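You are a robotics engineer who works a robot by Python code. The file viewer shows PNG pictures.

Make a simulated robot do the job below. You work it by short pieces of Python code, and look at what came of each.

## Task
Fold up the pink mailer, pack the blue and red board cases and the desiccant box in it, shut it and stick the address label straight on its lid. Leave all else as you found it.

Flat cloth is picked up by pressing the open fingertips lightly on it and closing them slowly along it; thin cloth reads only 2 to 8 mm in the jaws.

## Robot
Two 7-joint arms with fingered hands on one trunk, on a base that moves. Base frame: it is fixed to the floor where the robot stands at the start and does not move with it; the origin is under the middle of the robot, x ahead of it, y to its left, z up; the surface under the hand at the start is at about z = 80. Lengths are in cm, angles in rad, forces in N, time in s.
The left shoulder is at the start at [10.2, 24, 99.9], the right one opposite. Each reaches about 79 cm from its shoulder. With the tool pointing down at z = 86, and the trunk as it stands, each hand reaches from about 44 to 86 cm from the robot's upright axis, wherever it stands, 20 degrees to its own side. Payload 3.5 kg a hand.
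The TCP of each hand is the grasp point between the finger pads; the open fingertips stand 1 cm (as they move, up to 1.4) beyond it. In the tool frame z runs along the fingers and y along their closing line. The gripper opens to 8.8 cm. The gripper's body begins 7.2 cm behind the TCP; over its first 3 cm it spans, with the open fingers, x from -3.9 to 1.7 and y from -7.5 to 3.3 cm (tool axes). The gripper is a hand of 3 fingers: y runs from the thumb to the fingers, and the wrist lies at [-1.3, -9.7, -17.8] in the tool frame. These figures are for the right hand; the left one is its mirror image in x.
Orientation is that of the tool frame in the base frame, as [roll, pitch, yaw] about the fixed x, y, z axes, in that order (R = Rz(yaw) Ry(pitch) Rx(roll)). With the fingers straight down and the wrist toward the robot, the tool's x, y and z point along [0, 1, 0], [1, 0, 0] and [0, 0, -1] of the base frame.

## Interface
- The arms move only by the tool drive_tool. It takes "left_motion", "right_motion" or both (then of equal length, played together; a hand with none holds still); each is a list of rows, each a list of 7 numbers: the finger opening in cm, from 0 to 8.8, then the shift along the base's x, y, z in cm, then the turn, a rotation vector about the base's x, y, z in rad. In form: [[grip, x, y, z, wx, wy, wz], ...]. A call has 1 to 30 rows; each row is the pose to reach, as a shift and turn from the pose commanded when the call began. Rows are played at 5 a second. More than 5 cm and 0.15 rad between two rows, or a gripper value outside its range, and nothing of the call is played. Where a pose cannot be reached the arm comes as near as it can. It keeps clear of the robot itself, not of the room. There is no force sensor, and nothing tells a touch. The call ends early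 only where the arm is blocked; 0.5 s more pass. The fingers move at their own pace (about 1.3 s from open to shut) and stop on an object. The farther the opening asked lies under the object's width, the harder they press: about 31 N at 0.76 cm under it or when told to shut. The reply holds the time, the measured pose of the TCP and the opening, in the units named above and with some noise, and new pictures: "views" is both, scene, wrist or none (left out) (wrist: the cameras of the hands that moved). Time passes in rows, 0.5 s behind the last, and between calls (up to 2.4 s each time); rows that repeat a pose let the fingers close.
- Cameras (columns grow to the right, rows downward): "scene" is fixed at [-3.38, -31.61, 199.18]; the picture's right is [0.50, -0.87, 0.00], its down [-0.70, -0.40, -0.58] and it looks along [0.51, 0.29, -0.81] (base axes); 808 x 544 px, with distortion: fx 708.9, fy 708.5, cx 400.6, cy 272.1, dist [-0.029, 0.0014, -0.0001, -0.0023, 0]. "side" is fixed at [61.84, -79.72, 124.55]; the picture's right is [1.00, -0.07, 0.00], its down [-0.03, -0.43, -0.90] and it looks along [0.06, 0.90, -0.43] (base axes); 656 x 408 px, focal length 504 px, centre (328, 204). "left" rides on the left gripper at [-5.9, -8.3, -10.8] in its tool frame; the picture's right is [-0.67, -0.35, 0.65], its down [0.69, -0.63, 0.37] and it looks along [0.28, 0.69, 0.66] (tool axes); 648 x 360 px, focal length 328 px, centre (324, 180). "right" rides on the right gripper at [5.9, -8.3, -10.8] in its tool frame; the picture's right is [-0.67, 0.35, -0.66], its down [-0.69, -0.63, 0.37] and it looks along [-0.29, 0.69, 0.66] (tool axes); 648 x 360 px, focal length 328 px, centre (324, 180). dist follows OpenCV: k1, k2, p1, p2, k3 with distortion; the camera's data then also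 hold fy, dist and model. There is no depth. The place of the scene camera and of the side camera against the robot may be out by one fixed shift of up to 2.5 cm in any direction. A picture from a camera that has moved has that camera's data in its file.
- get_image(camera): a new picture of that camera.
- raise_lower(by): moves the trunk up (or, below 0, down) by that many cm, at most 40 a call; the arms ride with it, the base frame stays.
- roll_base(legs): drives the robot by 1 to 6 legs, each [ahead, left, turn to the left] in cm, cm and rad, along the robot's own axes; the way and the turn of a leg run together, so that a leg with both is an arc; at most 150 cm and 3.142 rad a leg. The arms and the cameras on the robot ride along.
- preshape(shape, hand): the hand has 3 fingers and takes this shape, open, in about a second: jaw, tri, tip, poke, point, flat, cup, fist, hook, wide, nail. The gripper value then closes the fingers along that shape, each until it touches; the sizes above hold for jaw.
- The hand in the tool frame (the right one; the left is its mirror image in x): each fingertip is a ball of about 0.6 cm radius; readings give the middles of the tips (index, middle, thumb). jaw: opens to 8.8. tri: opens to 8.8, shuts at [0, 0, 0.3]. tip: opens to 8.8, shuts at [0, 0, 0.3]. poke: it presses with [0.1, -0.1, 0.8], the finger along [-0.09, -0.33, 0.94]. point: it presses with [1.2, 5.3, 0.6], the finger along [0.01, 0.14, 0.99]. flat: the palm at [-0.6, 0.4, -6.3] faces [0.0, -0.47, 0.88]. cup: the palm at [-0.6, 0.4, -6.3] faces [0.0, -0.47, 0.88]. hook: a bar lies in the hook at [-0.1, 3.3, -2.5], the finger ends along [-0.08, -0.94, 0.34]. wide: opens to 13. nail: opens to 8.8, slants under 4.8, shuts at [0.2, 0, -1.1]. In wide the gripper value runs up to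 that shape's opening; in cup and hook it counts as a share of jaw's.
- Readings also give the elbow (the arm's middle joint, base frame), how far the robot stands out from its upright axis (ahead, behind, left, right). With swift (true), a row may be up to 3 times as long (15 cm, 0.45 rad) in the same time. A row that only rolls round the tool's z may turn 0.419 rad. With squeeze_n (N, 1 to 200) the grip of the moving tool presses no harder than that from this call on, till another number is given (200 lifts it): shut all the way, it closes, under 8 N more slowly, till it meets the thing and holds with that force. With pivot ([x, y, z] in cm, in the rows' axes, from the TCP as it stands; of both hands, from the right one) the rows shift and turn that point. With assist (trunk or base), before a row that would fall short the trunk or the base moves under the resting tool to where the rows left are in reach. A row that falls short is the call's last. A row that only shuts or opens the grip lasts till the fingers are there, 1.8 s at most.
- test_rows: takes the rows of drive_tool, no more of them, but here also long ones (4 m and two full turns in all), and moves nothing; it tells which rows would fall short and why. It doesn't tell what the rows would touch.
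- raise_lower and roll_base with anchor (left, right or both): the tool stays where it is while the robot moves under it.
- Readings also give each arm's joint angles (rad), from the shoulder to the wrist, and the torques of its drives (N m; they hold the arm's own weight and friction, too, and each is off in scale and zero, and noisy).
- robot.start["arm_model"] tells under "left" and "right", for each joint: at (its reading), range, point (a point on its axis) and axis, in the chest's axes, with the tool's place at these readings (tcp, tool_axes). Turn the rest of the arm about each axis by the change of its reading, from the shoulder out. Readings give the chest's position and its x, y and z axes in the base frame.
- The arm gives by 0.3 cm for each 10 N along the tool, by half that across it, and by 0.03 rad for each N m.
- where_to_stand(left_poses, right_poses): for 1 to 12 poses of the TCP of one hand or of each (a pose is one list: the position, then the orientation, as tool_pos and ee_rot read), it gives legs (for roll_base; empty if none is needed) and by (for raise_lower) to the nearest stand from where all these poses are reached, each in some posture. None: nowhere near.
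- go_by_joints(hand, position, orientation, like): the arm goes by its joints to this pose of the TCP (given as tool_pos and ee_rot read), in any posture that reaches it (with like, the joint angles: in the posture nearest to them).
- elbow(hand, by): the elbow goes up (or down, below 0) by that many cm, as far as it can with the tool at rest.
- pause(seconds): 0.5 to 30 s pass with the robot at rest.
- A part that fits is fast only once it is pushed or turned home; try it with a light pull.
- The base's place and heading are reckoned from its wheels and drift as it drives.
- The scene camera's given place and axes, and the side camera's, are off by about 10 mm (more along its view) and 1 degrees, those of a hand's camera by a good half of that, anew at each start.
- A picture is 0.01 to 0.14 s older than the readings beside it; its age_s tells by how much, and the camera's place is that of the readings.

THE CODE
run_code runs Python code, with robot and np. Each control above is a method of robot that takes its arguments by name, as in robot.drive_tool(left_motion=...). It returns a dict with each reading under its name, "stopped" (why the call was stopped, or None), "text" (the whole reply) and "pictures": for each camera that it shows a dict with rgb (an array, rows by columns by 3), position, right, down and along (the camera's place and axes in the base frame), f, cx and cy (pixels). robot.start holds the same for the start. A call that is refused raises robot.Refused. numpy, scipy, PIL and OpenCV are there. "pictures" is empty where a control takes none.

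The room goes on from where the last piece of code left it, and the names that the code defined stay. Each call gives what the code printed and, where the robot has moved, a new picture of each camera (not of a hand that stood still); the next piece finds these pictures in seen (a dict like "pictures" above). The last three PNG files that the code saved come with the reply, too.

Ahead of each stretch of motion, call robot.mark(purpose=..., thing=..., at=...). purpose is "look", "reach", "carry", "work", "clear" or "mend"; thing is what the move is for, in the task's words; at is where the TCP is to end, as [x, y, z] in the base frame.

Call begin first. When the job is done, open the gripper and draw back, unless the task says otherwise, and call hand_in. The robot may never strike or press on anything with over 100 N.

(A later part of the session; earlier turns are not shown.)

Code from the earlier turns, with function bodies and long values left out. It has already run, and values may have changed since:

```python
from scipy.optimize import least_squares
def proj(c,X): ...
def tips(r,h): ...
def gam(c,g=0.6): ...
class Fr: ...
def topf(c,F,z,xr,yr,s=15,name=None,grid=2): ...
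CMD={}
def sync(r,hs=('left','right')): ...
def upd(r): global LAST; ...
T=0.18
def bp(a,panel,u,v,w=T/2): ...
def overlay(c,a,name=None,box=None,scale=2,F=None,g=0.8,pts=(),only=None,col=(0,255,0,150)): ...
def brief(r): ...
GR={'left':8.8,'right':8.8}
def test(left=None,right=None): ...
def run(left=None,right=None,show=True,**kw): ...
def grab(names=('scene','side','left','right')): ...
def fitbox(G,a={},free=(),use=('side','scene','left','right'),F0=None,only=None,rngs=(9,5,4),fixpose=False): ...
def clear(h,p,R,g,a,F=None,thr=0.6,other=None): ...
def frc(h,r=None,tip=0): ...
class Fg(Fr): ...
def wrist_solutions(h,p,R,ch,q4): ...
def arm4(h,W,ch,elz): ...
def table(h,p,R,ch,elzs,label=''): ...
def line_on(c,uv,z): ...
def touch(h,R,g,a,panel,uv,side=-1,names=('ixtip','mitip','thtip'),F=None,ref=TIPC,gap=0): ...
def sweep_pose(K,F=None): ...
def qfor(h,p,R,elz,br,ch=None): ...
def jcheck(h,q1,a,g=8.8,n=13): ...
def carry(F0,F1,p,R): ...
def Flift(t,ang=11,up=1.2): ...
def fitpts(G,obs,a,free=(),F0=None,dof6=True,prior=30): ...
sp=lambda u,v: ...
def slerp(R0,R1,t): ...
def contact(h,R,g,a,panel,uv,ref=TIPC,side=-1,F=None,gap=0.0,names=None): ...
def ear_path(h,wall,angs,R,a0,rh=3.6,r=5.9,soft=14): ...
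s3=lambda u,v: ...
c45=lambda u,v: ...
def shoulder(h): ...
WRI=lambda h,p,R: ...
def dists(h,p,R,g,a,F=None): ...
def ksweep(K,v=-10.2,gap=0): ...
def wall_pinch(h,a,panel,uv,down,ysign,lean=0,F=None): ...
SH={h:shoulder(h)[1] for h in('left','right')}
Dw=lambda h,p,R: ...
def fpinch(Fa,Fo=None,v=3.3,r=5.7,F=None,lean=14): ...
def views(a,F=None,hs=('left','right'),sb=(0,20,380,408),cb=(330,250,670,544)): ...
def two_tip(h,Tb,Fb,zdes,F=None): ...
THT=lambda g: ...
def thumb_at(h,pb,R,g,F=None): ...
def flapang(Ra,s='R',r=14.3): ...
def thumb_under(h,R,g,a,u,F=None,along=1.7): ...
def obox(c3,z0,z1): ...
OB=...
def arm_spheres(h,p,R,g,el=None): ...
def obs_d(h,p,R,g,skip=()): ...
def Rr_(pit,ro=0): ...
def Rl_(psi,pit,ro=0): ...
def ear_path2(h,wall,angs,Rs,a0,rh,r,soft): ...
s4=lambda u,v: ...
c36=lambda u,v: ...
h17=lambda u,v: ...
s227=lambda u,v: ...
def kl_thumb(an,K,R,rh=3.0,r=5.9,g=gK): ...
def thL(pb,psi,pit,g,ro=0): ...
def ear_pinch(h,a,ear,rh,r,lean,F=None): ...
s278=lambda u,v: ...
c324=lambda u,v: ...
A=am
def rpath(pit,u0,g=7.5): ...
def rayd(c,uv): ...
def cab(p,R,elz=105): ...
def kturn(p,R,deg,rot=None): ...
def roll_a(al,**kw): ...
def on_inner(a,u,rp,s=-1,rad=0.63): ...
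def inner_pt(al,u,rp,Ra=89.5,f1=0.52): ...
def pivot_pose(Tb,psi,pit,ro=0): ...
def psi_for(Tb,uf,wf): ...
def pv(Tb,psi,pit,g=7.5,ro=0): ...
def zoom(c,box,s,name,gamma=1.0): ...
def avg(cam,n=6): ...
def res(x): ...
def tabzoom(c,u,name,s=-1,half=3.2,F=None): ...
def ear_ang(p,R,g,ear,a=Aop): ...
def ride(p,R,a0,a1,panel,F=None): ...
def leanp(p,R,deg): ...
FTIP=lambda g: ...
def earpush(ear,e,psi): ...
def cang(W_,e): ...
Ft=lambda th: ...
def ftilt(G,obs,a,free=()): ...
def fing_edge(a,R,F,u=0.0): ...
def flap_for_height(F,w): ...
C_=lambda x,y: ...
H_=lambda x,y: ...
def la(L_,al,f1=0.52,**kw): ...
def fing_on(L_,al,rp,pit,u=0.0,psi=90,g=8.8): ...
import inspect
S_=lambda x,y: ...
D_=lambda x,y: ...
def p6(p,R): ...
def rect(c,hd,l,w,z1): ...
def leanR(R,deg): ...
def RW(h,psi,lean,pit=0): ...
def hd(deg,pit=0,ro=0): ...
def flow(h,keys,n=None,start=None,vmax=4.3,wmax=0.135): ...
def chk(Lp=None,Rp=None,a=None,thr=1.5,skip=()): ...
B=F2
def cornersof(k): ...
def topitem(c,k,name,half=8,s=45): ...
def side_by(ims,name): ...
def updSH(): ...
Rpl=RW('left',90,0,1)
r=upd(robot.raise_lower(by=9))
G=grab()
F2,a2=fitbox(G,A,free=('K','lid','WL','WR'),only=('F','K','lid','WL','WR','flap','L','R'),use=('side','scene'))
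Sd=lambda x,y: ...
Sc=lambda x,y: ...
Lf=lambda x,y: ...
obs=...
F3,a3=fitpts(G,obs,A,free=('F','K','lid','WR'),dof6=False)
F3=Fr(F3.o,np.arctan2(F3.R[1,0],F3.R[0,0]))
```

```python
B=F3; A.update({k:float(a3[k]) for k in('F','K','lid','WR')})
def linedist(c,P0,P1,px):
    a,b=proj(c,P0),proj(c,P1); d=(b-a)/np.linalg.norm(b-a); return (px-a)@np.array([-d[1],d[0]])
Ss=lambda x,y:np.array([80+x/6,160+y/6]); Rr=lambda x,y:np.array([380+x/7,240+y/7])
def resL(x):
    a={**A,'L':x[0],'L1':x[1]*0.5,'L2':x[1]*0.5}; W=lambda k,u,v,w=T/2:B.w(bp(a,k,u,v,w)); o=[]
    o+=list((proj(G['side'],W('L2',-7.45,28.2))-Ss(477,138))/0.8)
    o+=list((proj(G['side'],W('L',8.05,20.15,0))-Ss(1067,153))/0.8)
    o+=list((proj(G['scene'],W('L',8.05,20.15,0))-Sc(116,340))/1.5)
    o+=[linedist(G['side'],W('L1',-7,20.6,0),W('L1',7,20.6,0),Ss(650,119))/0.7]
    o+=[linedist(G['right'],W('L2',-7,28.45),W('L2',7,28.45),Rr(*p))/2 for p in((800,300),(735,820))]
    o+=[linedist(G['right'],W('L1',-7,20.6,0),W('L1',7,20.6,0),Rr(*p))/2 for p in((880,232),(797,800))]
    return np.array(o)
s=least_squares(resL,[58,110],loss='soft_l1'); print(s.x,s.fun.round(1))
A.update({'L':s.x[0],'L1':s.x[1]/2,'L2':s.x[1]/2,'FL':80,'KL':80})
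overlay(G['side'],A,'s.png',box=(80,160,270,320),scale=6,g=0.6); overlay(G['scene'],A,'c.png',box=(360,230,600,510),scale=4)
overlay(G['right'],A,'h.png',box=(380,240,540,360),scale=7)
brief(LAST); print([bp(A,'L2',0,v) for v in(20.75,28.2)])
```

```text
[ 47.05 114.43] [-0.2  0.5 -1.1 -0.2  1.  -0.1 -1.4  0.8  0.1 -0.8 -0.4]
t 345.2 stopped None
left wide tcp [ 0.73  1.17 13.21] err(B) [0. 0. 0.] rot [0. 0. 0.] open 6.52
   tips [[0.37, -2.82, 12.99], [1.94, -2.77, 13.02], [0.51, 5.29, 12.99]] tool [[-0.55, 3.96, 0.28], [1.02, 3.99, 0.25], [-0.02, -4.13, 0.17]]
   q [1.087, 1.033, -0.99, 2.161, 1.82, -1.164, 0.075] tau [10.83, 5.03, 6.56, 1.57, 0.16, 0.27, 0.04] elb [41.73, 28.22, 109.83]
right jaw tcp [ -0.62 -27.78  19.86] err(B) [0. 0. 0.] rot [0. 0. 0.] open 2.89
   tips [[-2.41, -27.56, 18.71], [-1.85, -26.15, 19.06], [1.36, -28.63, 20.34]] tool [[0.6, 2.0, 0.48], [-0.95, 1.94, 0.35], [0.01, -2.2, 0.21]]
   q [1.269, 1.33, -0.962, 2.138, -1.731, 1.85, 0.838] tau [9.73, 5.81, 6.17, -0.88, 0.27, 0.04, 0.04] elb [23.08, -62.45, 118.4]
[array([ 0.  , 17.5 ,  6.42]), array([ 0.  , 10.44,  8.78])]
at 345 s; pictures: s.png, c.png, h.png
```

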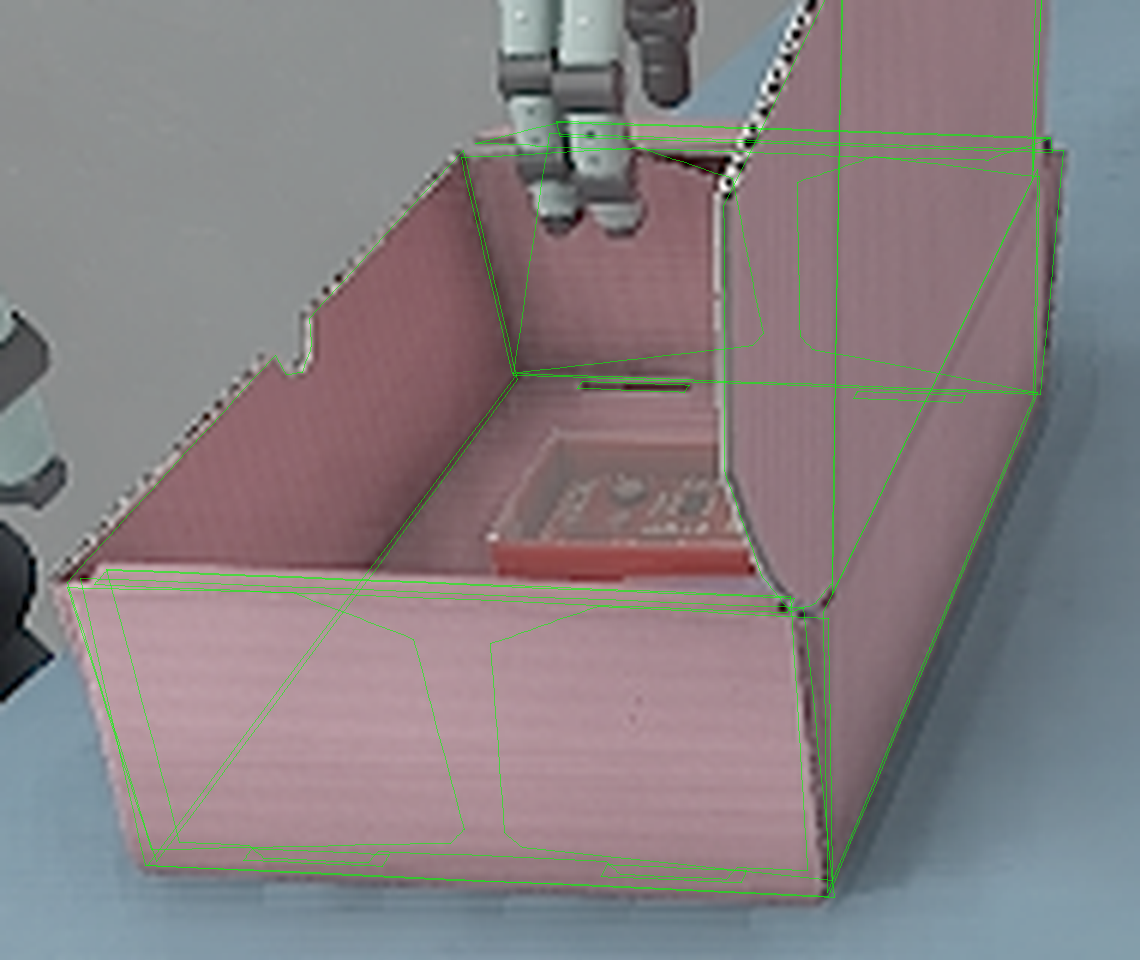

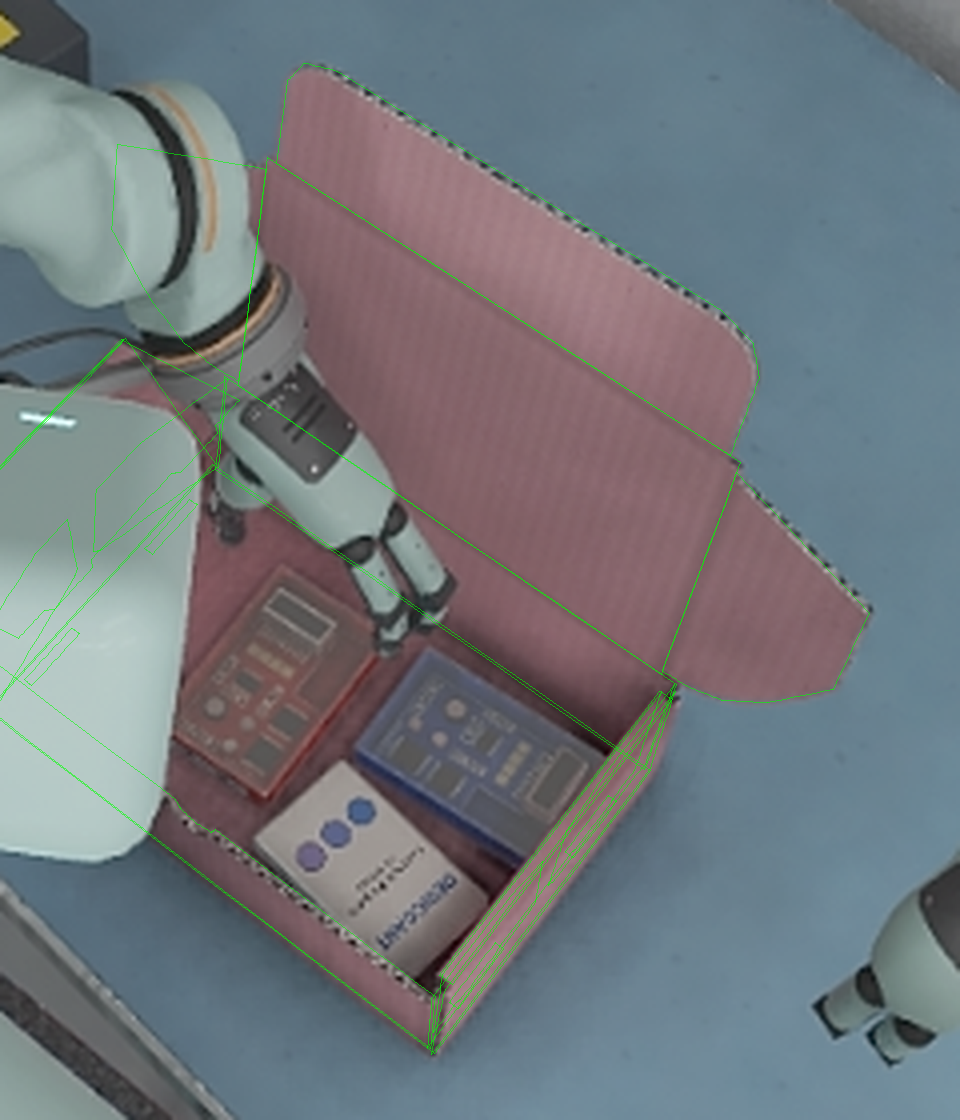

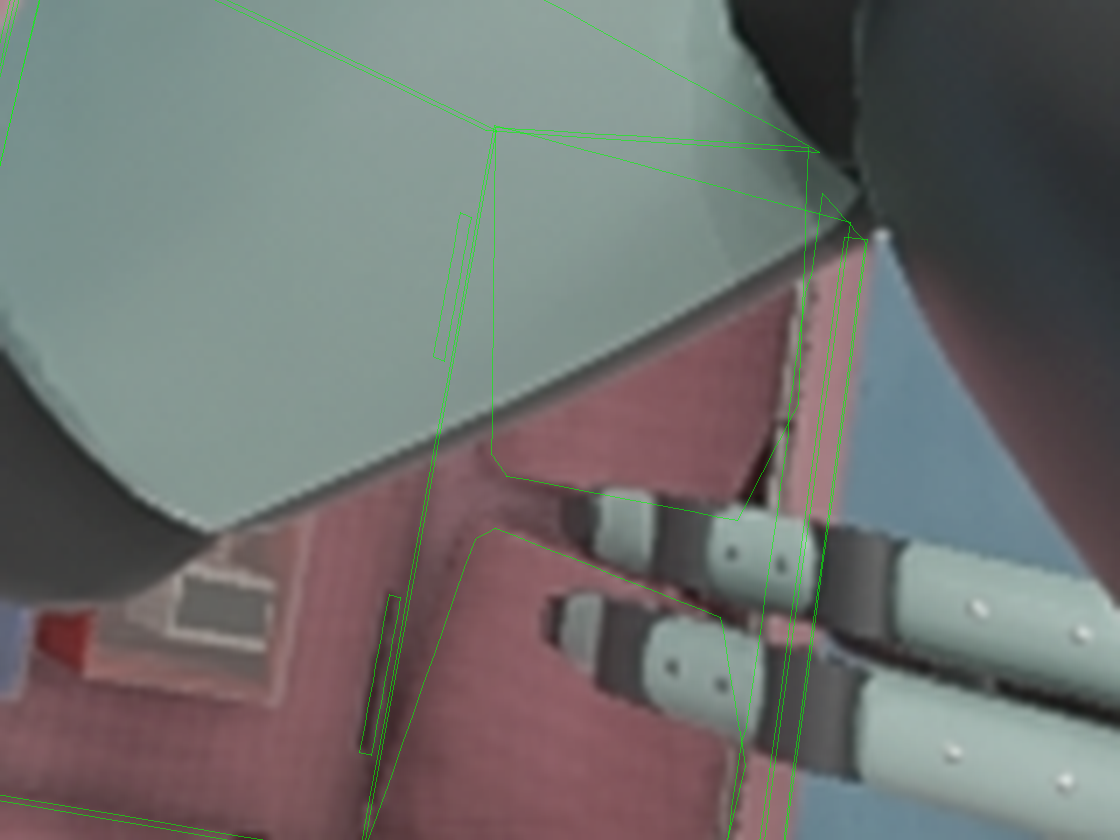

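```python
side_by([topf(gam(G['left'],0.6),B,1.85,(-9,9),(-13,8),42,None,grid=1),topf(gam(G['left'],0.6),B,1.3,(-9,9),(-13,8),42,None,grid=1)],'t1.png')
topf(gam(G['scene'],0.6),B,1.85,(-9,9),(-13,8),42,'t2.png',grid=1)
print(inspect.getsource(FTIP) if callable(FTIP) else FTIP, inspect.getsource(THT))
```

```text
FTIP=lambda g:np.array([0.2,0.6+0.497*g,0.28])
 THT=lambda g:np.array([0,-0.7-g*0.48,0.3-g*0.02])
at 345 s; pictures: t1.png, t2.png
```

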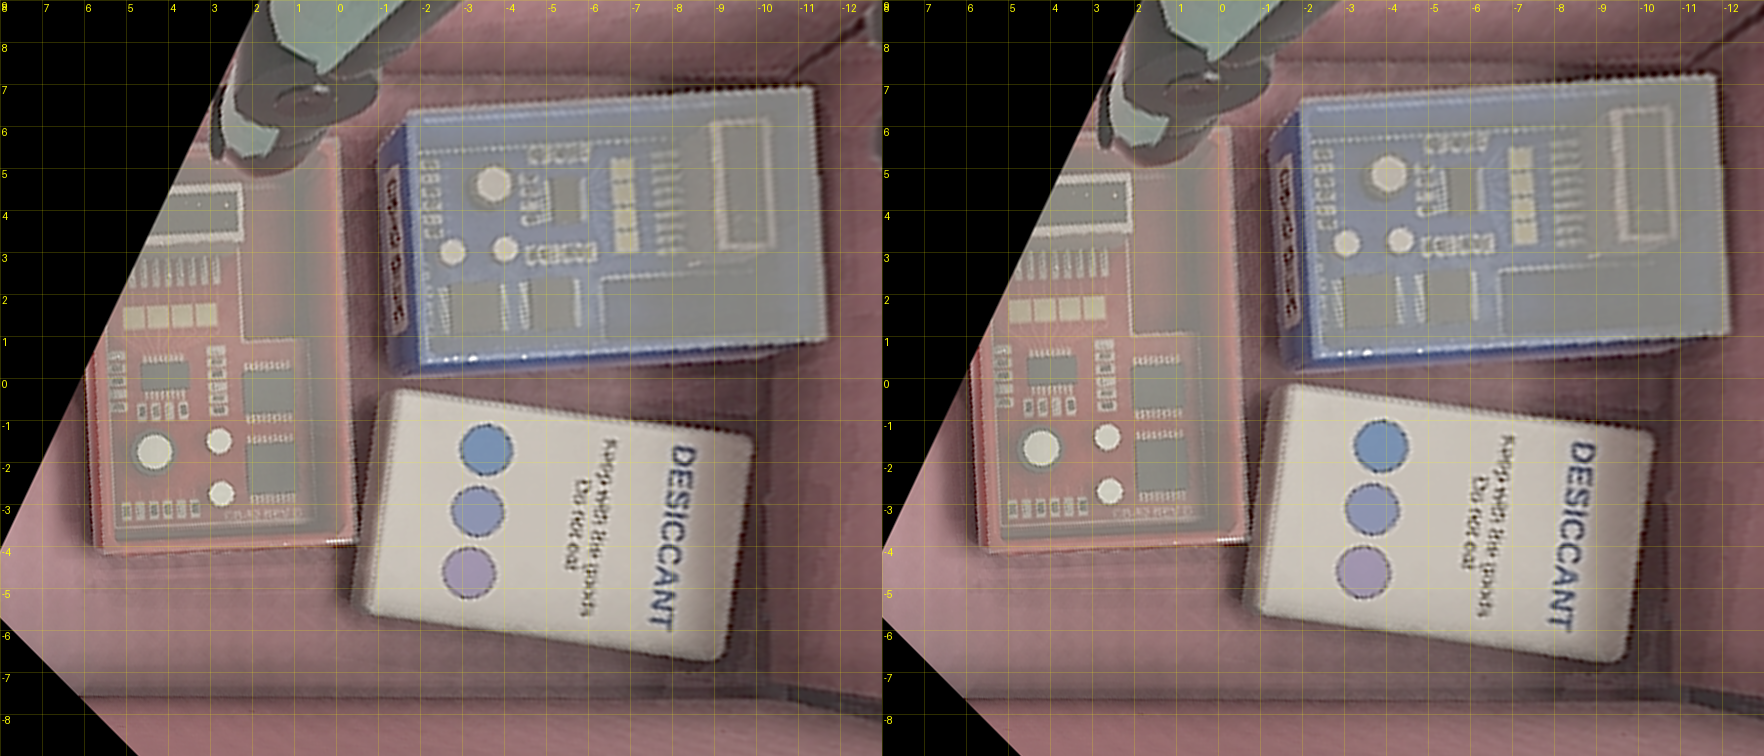

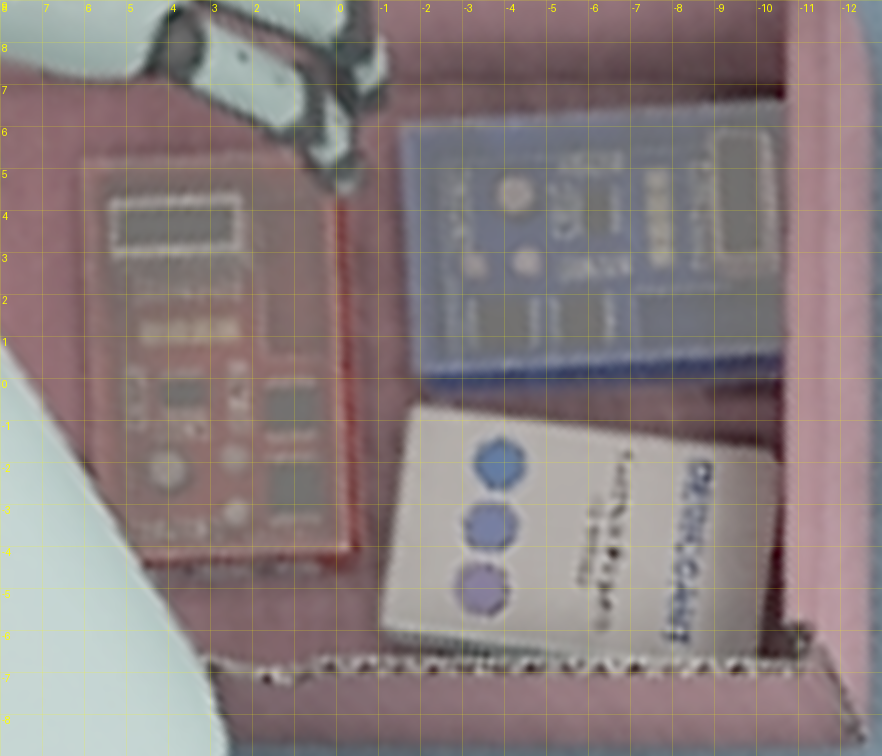

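```python
OB.pop('red',None)
gF=4.6
def thumb_on(L_,al,r,psi,pit,u=-0.6,gap=0.0):
    a=la(L_,al,0.5,FL=min(90,82+(L_-47)/4),KL=min(90,82+(L_-47)/4)); R=Rl_(psi,pit)
    p,nm=contact('left',R,gF,a,'L',(u,12.3+r),ref=THT(gF),side=-1,names=('th',),gap=gap); return (p,R,gF),a,nm
K1=[]
for L_,r_,psi,pit in((47,6.7,80,50),(55,6.7,82,44),(63,6.7,84,38),(71,6.7,86,32),(79,6.7,88,26),(85,6.7,89,21),(90,6.7,90,17)):
    k,a,nm=thumb_on(L_,114,r_,psi,pit); K1.append((k,a))
    print(L_,B.l(k[0]).round(2),nm,clear('left',*k,a,thr=0.8),obs_d('left',*k),Dw('left',*k[:2]),B.l(WRI('left',*k[:2])).round(1))
```

```text
47 [-0.3  15.73  6.85] thtip ['L:thtip -0.00', 'L1:th0 0.05', 'L2:ixtip 0.42'] {} 41.7 [-2.5 35.5 10.9]
55 [-0.33 14.82  7.32] thtip ['L:thtip -0.00', 'L1:th0 0.10', 'L2:ixtip 0.60'] {} 40.1 [-1.7 34.2 13.4]
63 [-0.37 13.85  7.68] thtip ['L:thtip -0.00', 'L1:th0 0.14', 'L2:th0 0.68'] {} 38.7 [-1.  32.5 15.7]
71 [-0.44 12.83  7.9 ] thtip ['L:thtip -0.00', 'L1:th0 0.18', 'L2:th0 0.72'] {} 37.5 [-0.4 30.5 17.9]
79 [-0.51 11.78  7.99] thtip ['L:thtip -0.00', 'L1:th0 0.23', 'L2:th0 0.77'] {} 36.4 [ 0.2 28.3 19.7]
85 [-0.55 10.98  7.94] thtip ['L:thtip -0.00', 'L1:th0 0.25', 'L2:th0 0.79'] {} 35.5 [ 0.5 26.4 21.1]
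90 [-0.6  10.32  7.84] thtip ['FL:thtip 0.32', 'L:thtip -0.00', 'L1:th0 0.27'] {} 34.9 [ 0.7 24.8 22. ]
at 345 s; pictures: none, as the robot has not moved
```

```python
robot.mark(purpose='mend',thing='left side wall of the pink mailer',at=list(K1[0][0][0]))
r=upd(robot.preshape(shape='jaw',hand='left')); GR['left']=8.8
Rb=RW('right',90,12)
Rp=flow('right',[(B.w([0,-20,17]),RW('right',128,17),0),(B.w([2,-10,13]),RW('right',100,13),0),(B.w([3.3,-6.6,8.5]),Rb,0),(B.w([3.5,-6.6,3.6]),Rb,0)])
Rp=[(p,R,0) for p,R,g in Rp]+[(B.w([3.5,-6.6,2.85]),Rb,0),(B.w([3.5,-6.6,2.55]),Rb,0)]
Lp=flow('left',[(B.w([0.2,12,14]),Rl_(85,22),gF),(B.w([-0.3,19.0,10.3]),Rl_(80,46),gF),(B.w([-0.3,17.9,7.6]),Rl_(80,50),gF),(B.w([-0.3,16.6,6.8]),Rl_(80,50),gF)],n=len(Rp))
Lp=[(p,R,gF) for p,R,g in Lp]
chk(Lp,Rp,thr=1.0); t_=test(Lp,Rp)
```

```text
0 L [ 0.7  2.8 13.5] Dw33 []  R [ -0.6 -26.7  19.5] Dw34 []
1 L [ 0.5  5.3 13.8] Dw32 []  R [ -0.5 -24.9  18.8] Dw33 []
2 L [ 0.4  7.7 13.9] Dw32 []  R [ -0.3 -22.8  18.1] Dw33 []
3 L [ 0.3  9.8 14. ] Dw33 []  R [ -0.1 -20.6  17.2] Dw33 []
4 L [ 0.2 11.7 14. ] Dw33 []  R [  0.2 -18.2  16.4] Dw33 []
5 L [ 0.1 13.4 13.9] Dw34 []  R [  0.7 -15.5  15.5] Dw33 []
6 L [-0.  15.1 13.5] Dw35 []  R [  1.3 -12.6  14.5] Dw33 []
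7 L [-0.1 16.7 12.9] Dw36 []  R [ 2.  -9.9 13. ] Dw34 []
8 L [-0.2 18.  12.1] Dw38 []  R [ 3.1 -7.   9.8] Dw36 []
9 L [-0.3 18.8 11.1] Dw39 []  R [ 3.5 -6.6  5.9] Dw37 []
10 L [-0.3 18.9  9.8] Dw41 []  R [ 3.5 -6.6  3.6] Dw38 []
11 L [-0.3 17.7  7.4] Dw42 []  R [ 3.5 -6.6  2.8] Dw38 []
12 L [-0.3 16.6  6.8] Dw42 ['L:thtip 0.67', 'L1:th0 0.70', 'L2:ixtip 0.69']  R [ 3.5 -6.6  2.5] Dw38 []
every row is in reach
left fingertips at the last pose, as now bent (base frame): [[46.4, 2.3, 90.6], [47.9, 2.2, 90.5], [46.8, 8.8, 83.1]]
right fingertips at the last pose, as now bent (base frame): [[47.2, -15.7, 82.2], [48.6, -15.9, 82.7], [47.1, -19.9, 82.6]]
at 346 s; pictures: scene, left, side
```

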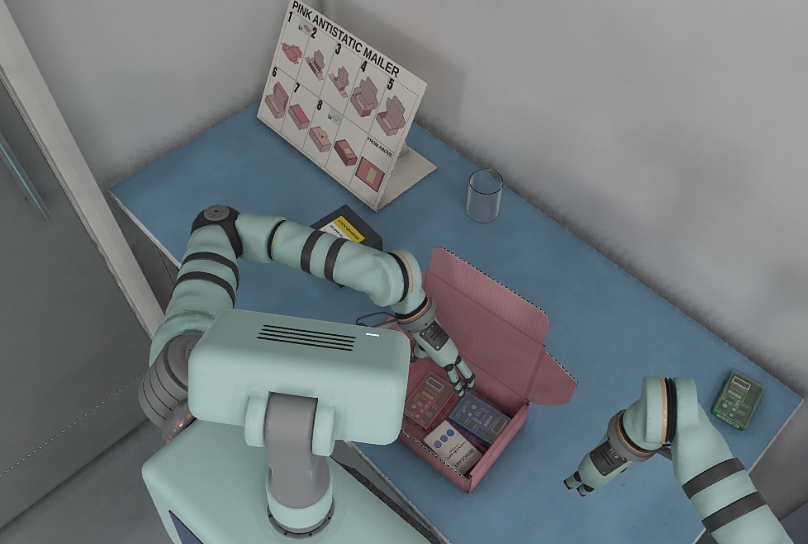

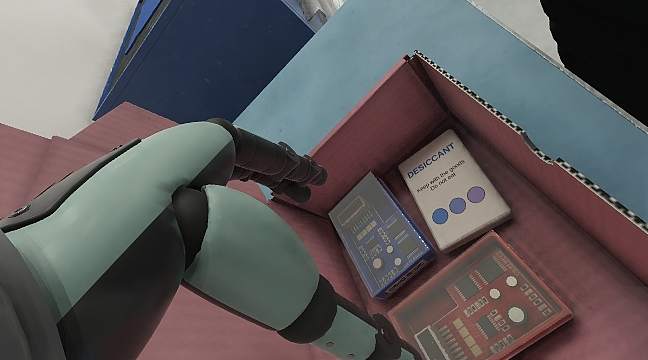

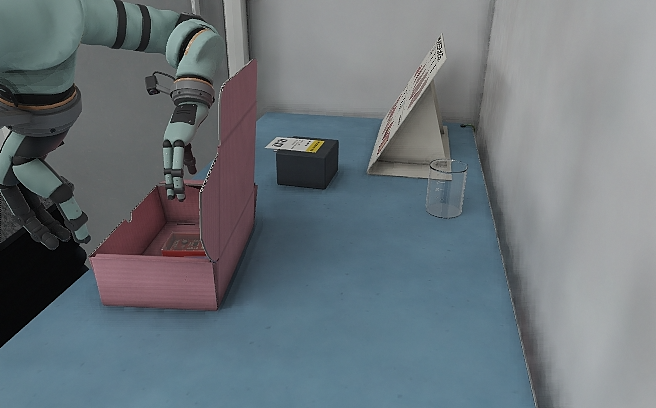

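```python
Lp=Lp[:-1]+[(B.w([-0.3,17.0,6.9]),Rl_(80,50),gF),(B.w([-0.3,16.4,6.8]),Rl_(80,50),gF)]
r=run(Lp,Rp)
print(frc('left',tip=None),frc('right',tip=None))
G=grab(); views(A,sb=(40,40,340,340),cb=(300,220,640,520))
```

```text
NOTE ["left joints allow a turn about the tool's z of: [3.316, -1.222]", "right joints allow a turn about the tool's z of: [0.349, -4.363]"]
t 349.2 stopped None
left jaw tcp [-0.42 16.36  7.01] err(B) [-0.12 -0.04  0.21] rot [ 0.1  -0.22 -0.14] open 4.63
   tips [[-0.48, 14.1, 8.98], [0.96, 14.46, 9.11], [-0.78, 17.98, 4.62]] tool [[-0.44, 2.93, 0.43], [1.04, 2.96, 0.27], [-0.09, -2.9, 0.27]]
   q [0.016, 0.777, -0.058, 1.744, 2.69, -1.429, -1.171] tau [4.49, 7.56, 4.8, 3.73, 0.53, 0.27, 0.04] elb [19.83, 32.67, 94.23]
right jaw tcp [ 3.49 -6.21  2.92] err(B) [-0.01  0.39  0.37] rot [-0.15  0.08  0.11] open 0.01
   tips [[3.0, -6.64, 2.69], [4.46, -6.26, 2.86], [3.7, -6.22, 3.0]] tool [[0.53, -0.43, 0.13], [-0.93, -0.05, 0.26], [-0.22, -0.01, -0.03]]
   q [0.894, 0.648, -1.023, 1.913, -2.436, 1.169, 2.421] tau [7.34, 3.71, 2.29, 0.5, -0.02, 0.47, 0.01] elb [28.4, -51.68, 99.63]
[-0.93  1.59 -4.17] [0.48 0.37 9.34]
at 349 s; pictures: scene, right, left, side, s.png, c.png, h.png
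```

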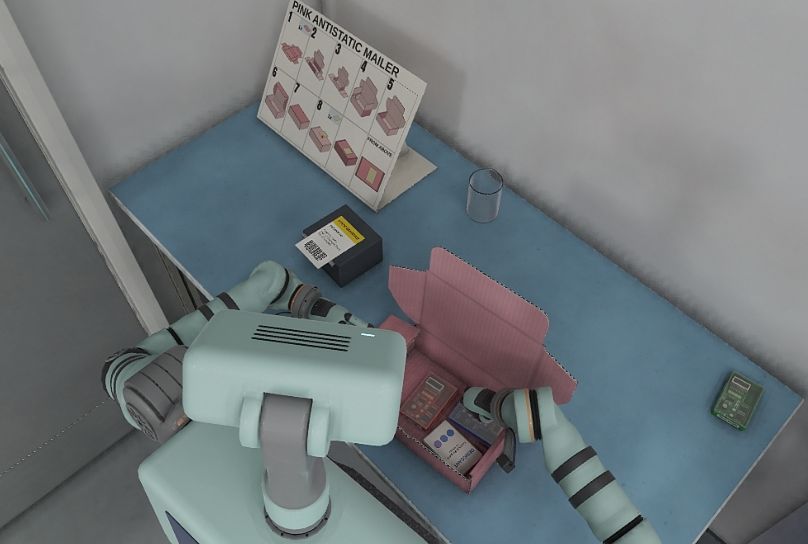

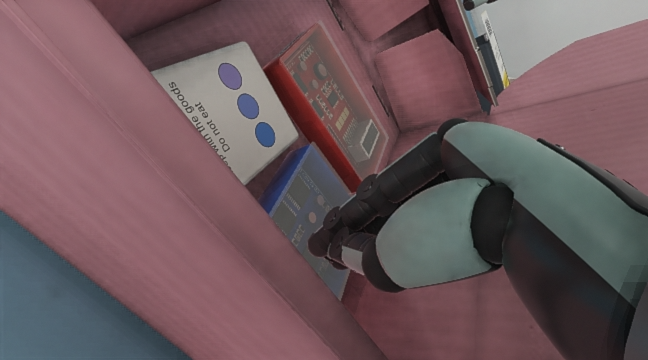

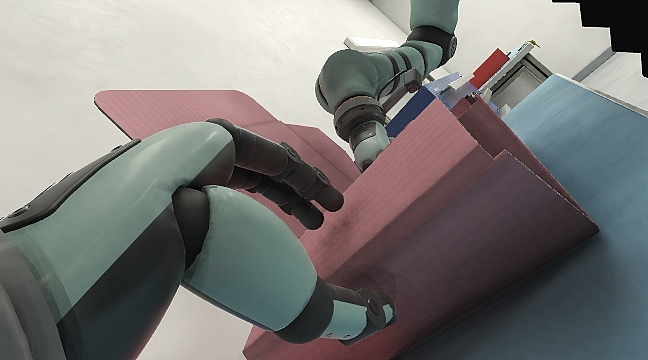

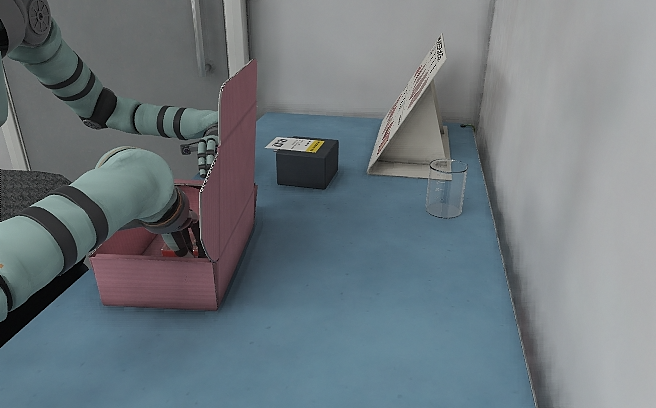

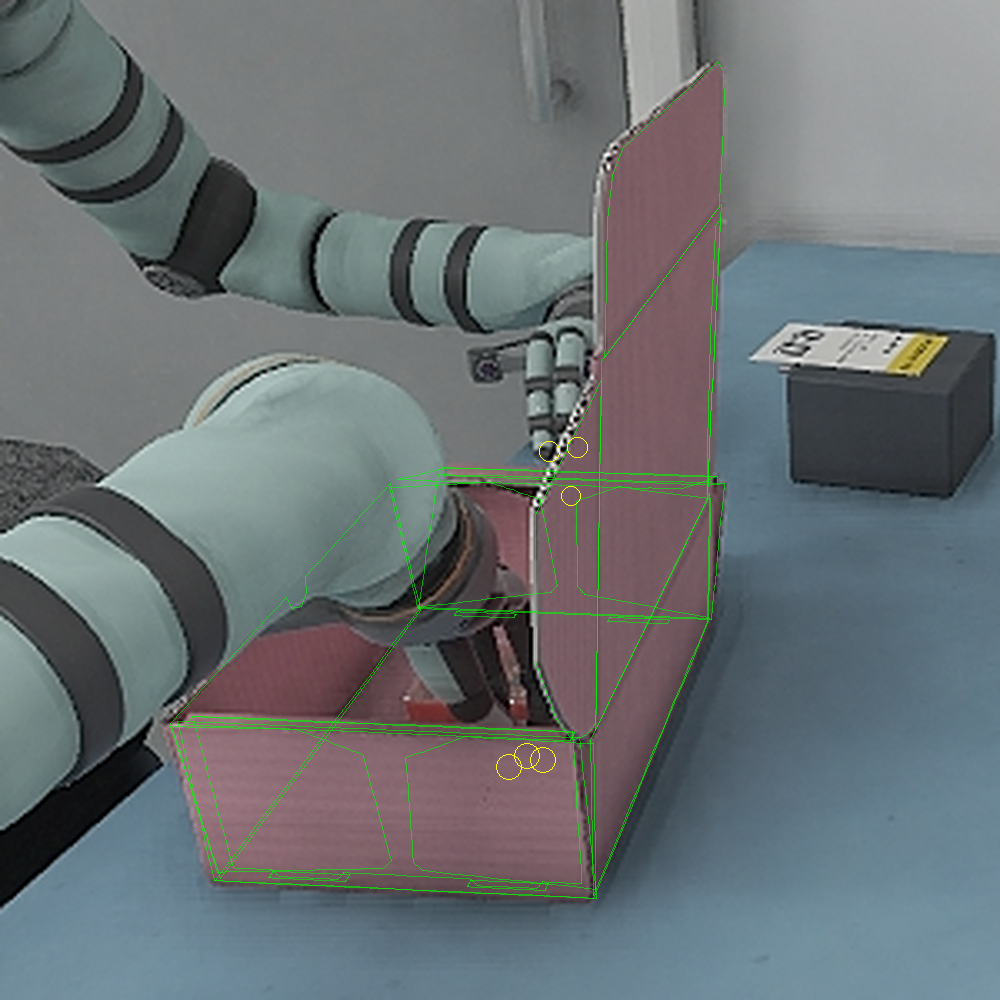

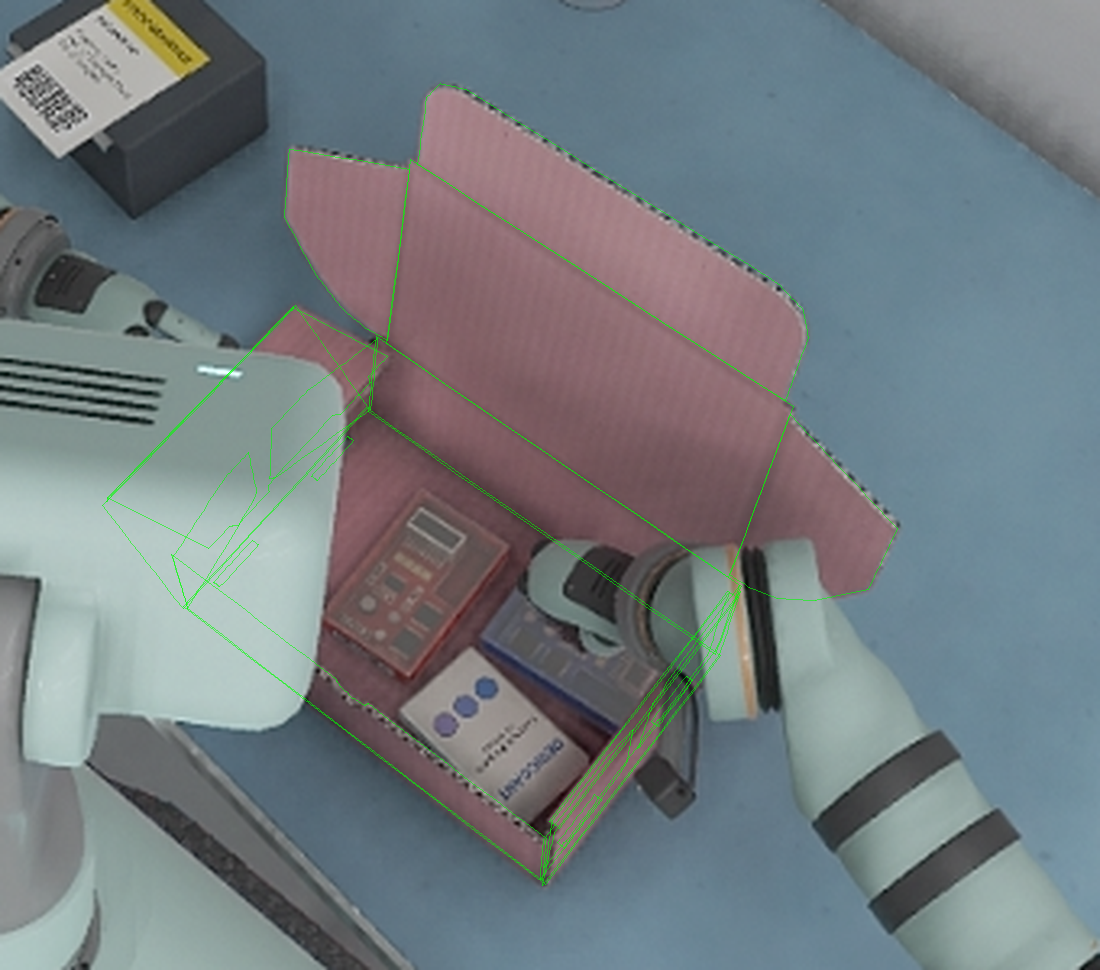

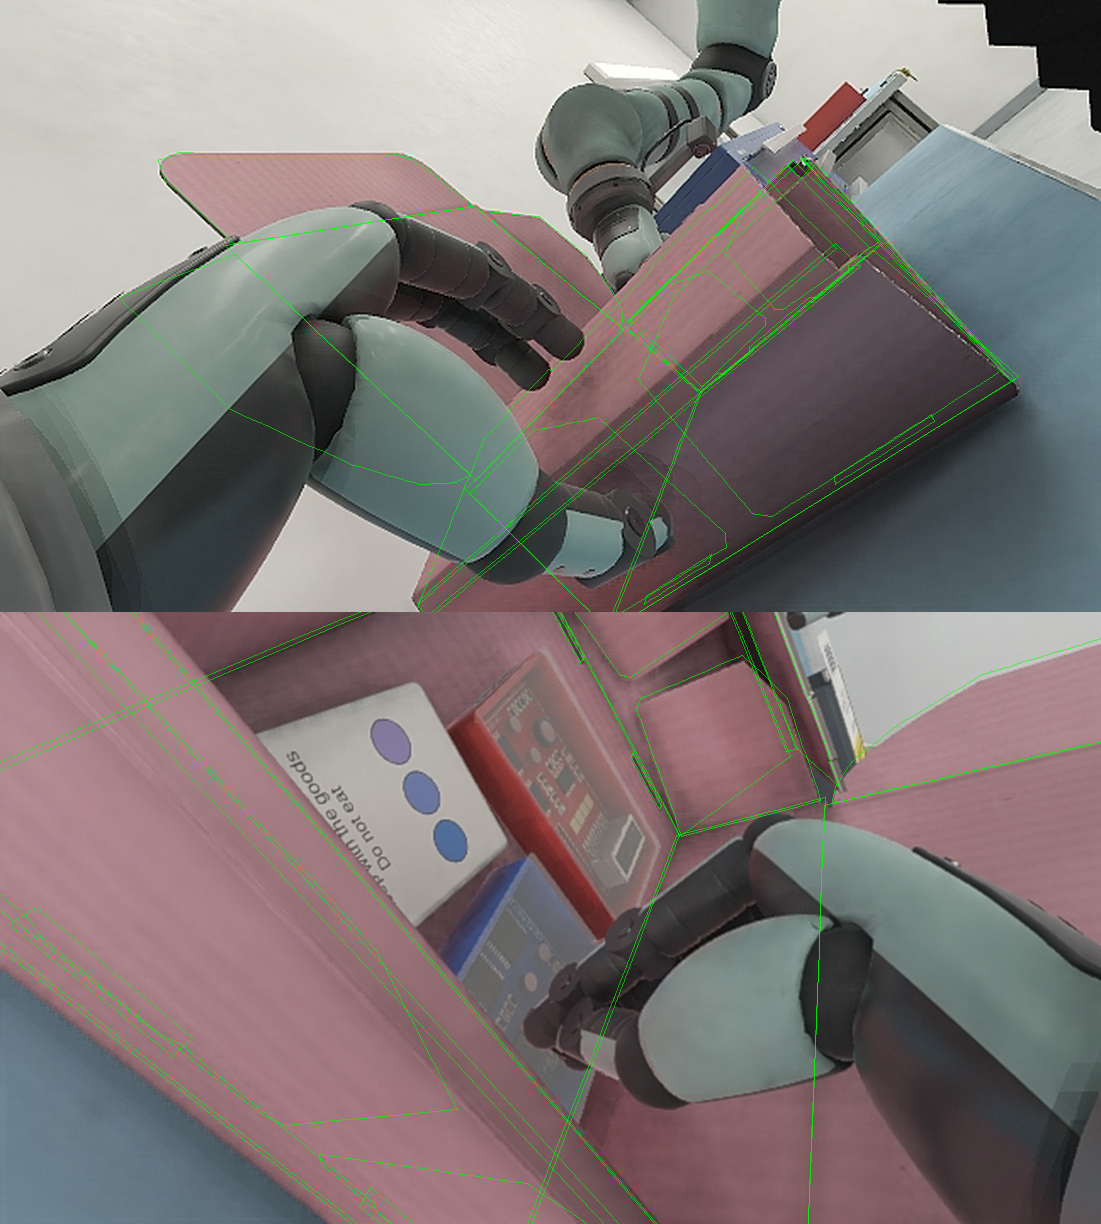

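```python
Lp=[k for k,a in K1]; Lp[-1]=(Lp[-1][0]+B.R@np.array([0,-0.1,0]),Lp[-1][1],gF)
t_=test(Lp)
if t_['text'].startswith('every row'):
    r=run(Lp)
    print(frc('left',tip=None),frc('right',tip=None))
    A.update({'L':90,'FL':90,'KL':90}); G=grab(); views(A,sb=(40,40,340,340),cb=(300,220,640,520))
```

```text
every row is in reach
left fingertips at the last pose, as now bent (base frame): [[44.7, -3.4, 88.5], [46.2, -3.6, 88.6], [46.0, 2.0, 86.9]]
NOTE ["left joints allow a turn about the tool's z of: [3.84, -2.094]"]
t 351.1 stopped None
left jaw tcp [-0.86 10.4   8.04] err(B) [-0.26  0.18  0.2 ] rot [0.01 0.06 0.12] open 4.63
   tips [[-1.3, 7.47, 8.49], [0.18, 7.49, 8.65], [-0.93, 13.22, 7.01]] tool [[-0.44, 2.93, 0.43], [1.04, 2.96, 0.27], [-0.06, -3.0, 0.16]]
   q [0.361, 1.014, -0.403, 2.058, 2.115, -1.269, -0.607] tau [6.81, 6.11, 5.93, 3.08, 0.7, 0.57, 0.03] elb [29.2, 34.63, 100.26]
right jaw tcp [ 3.48 -6.21  2.91] err(B) [-0.02  0.39  0.36] rot [-0.2   0.08  0.16] open 0.01
   tips [[2.99, -6.64, 2.68], [4.45, -6.26, 2.85], [3.69, -6.22, 2.99]] tool [[0.53, -0.43, 0.13], [-0.93, -0.05, 0.26], [-0.22, -0.01, -0.03]]
   q [0.894, 0.649, -1.023, 1.915, -2.438, 1.169, 2.423] tau [6.94, 4.11, 2.59, 0.32, -0.03, 0.36, -0.09] elb [28.4, -51.68, 99.63]
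[-0.16  3.1  -1.73] [-0.13  0.22  9.45]
at 351 s; pictures: scene, left, side, s.png, c.png, h.png
```

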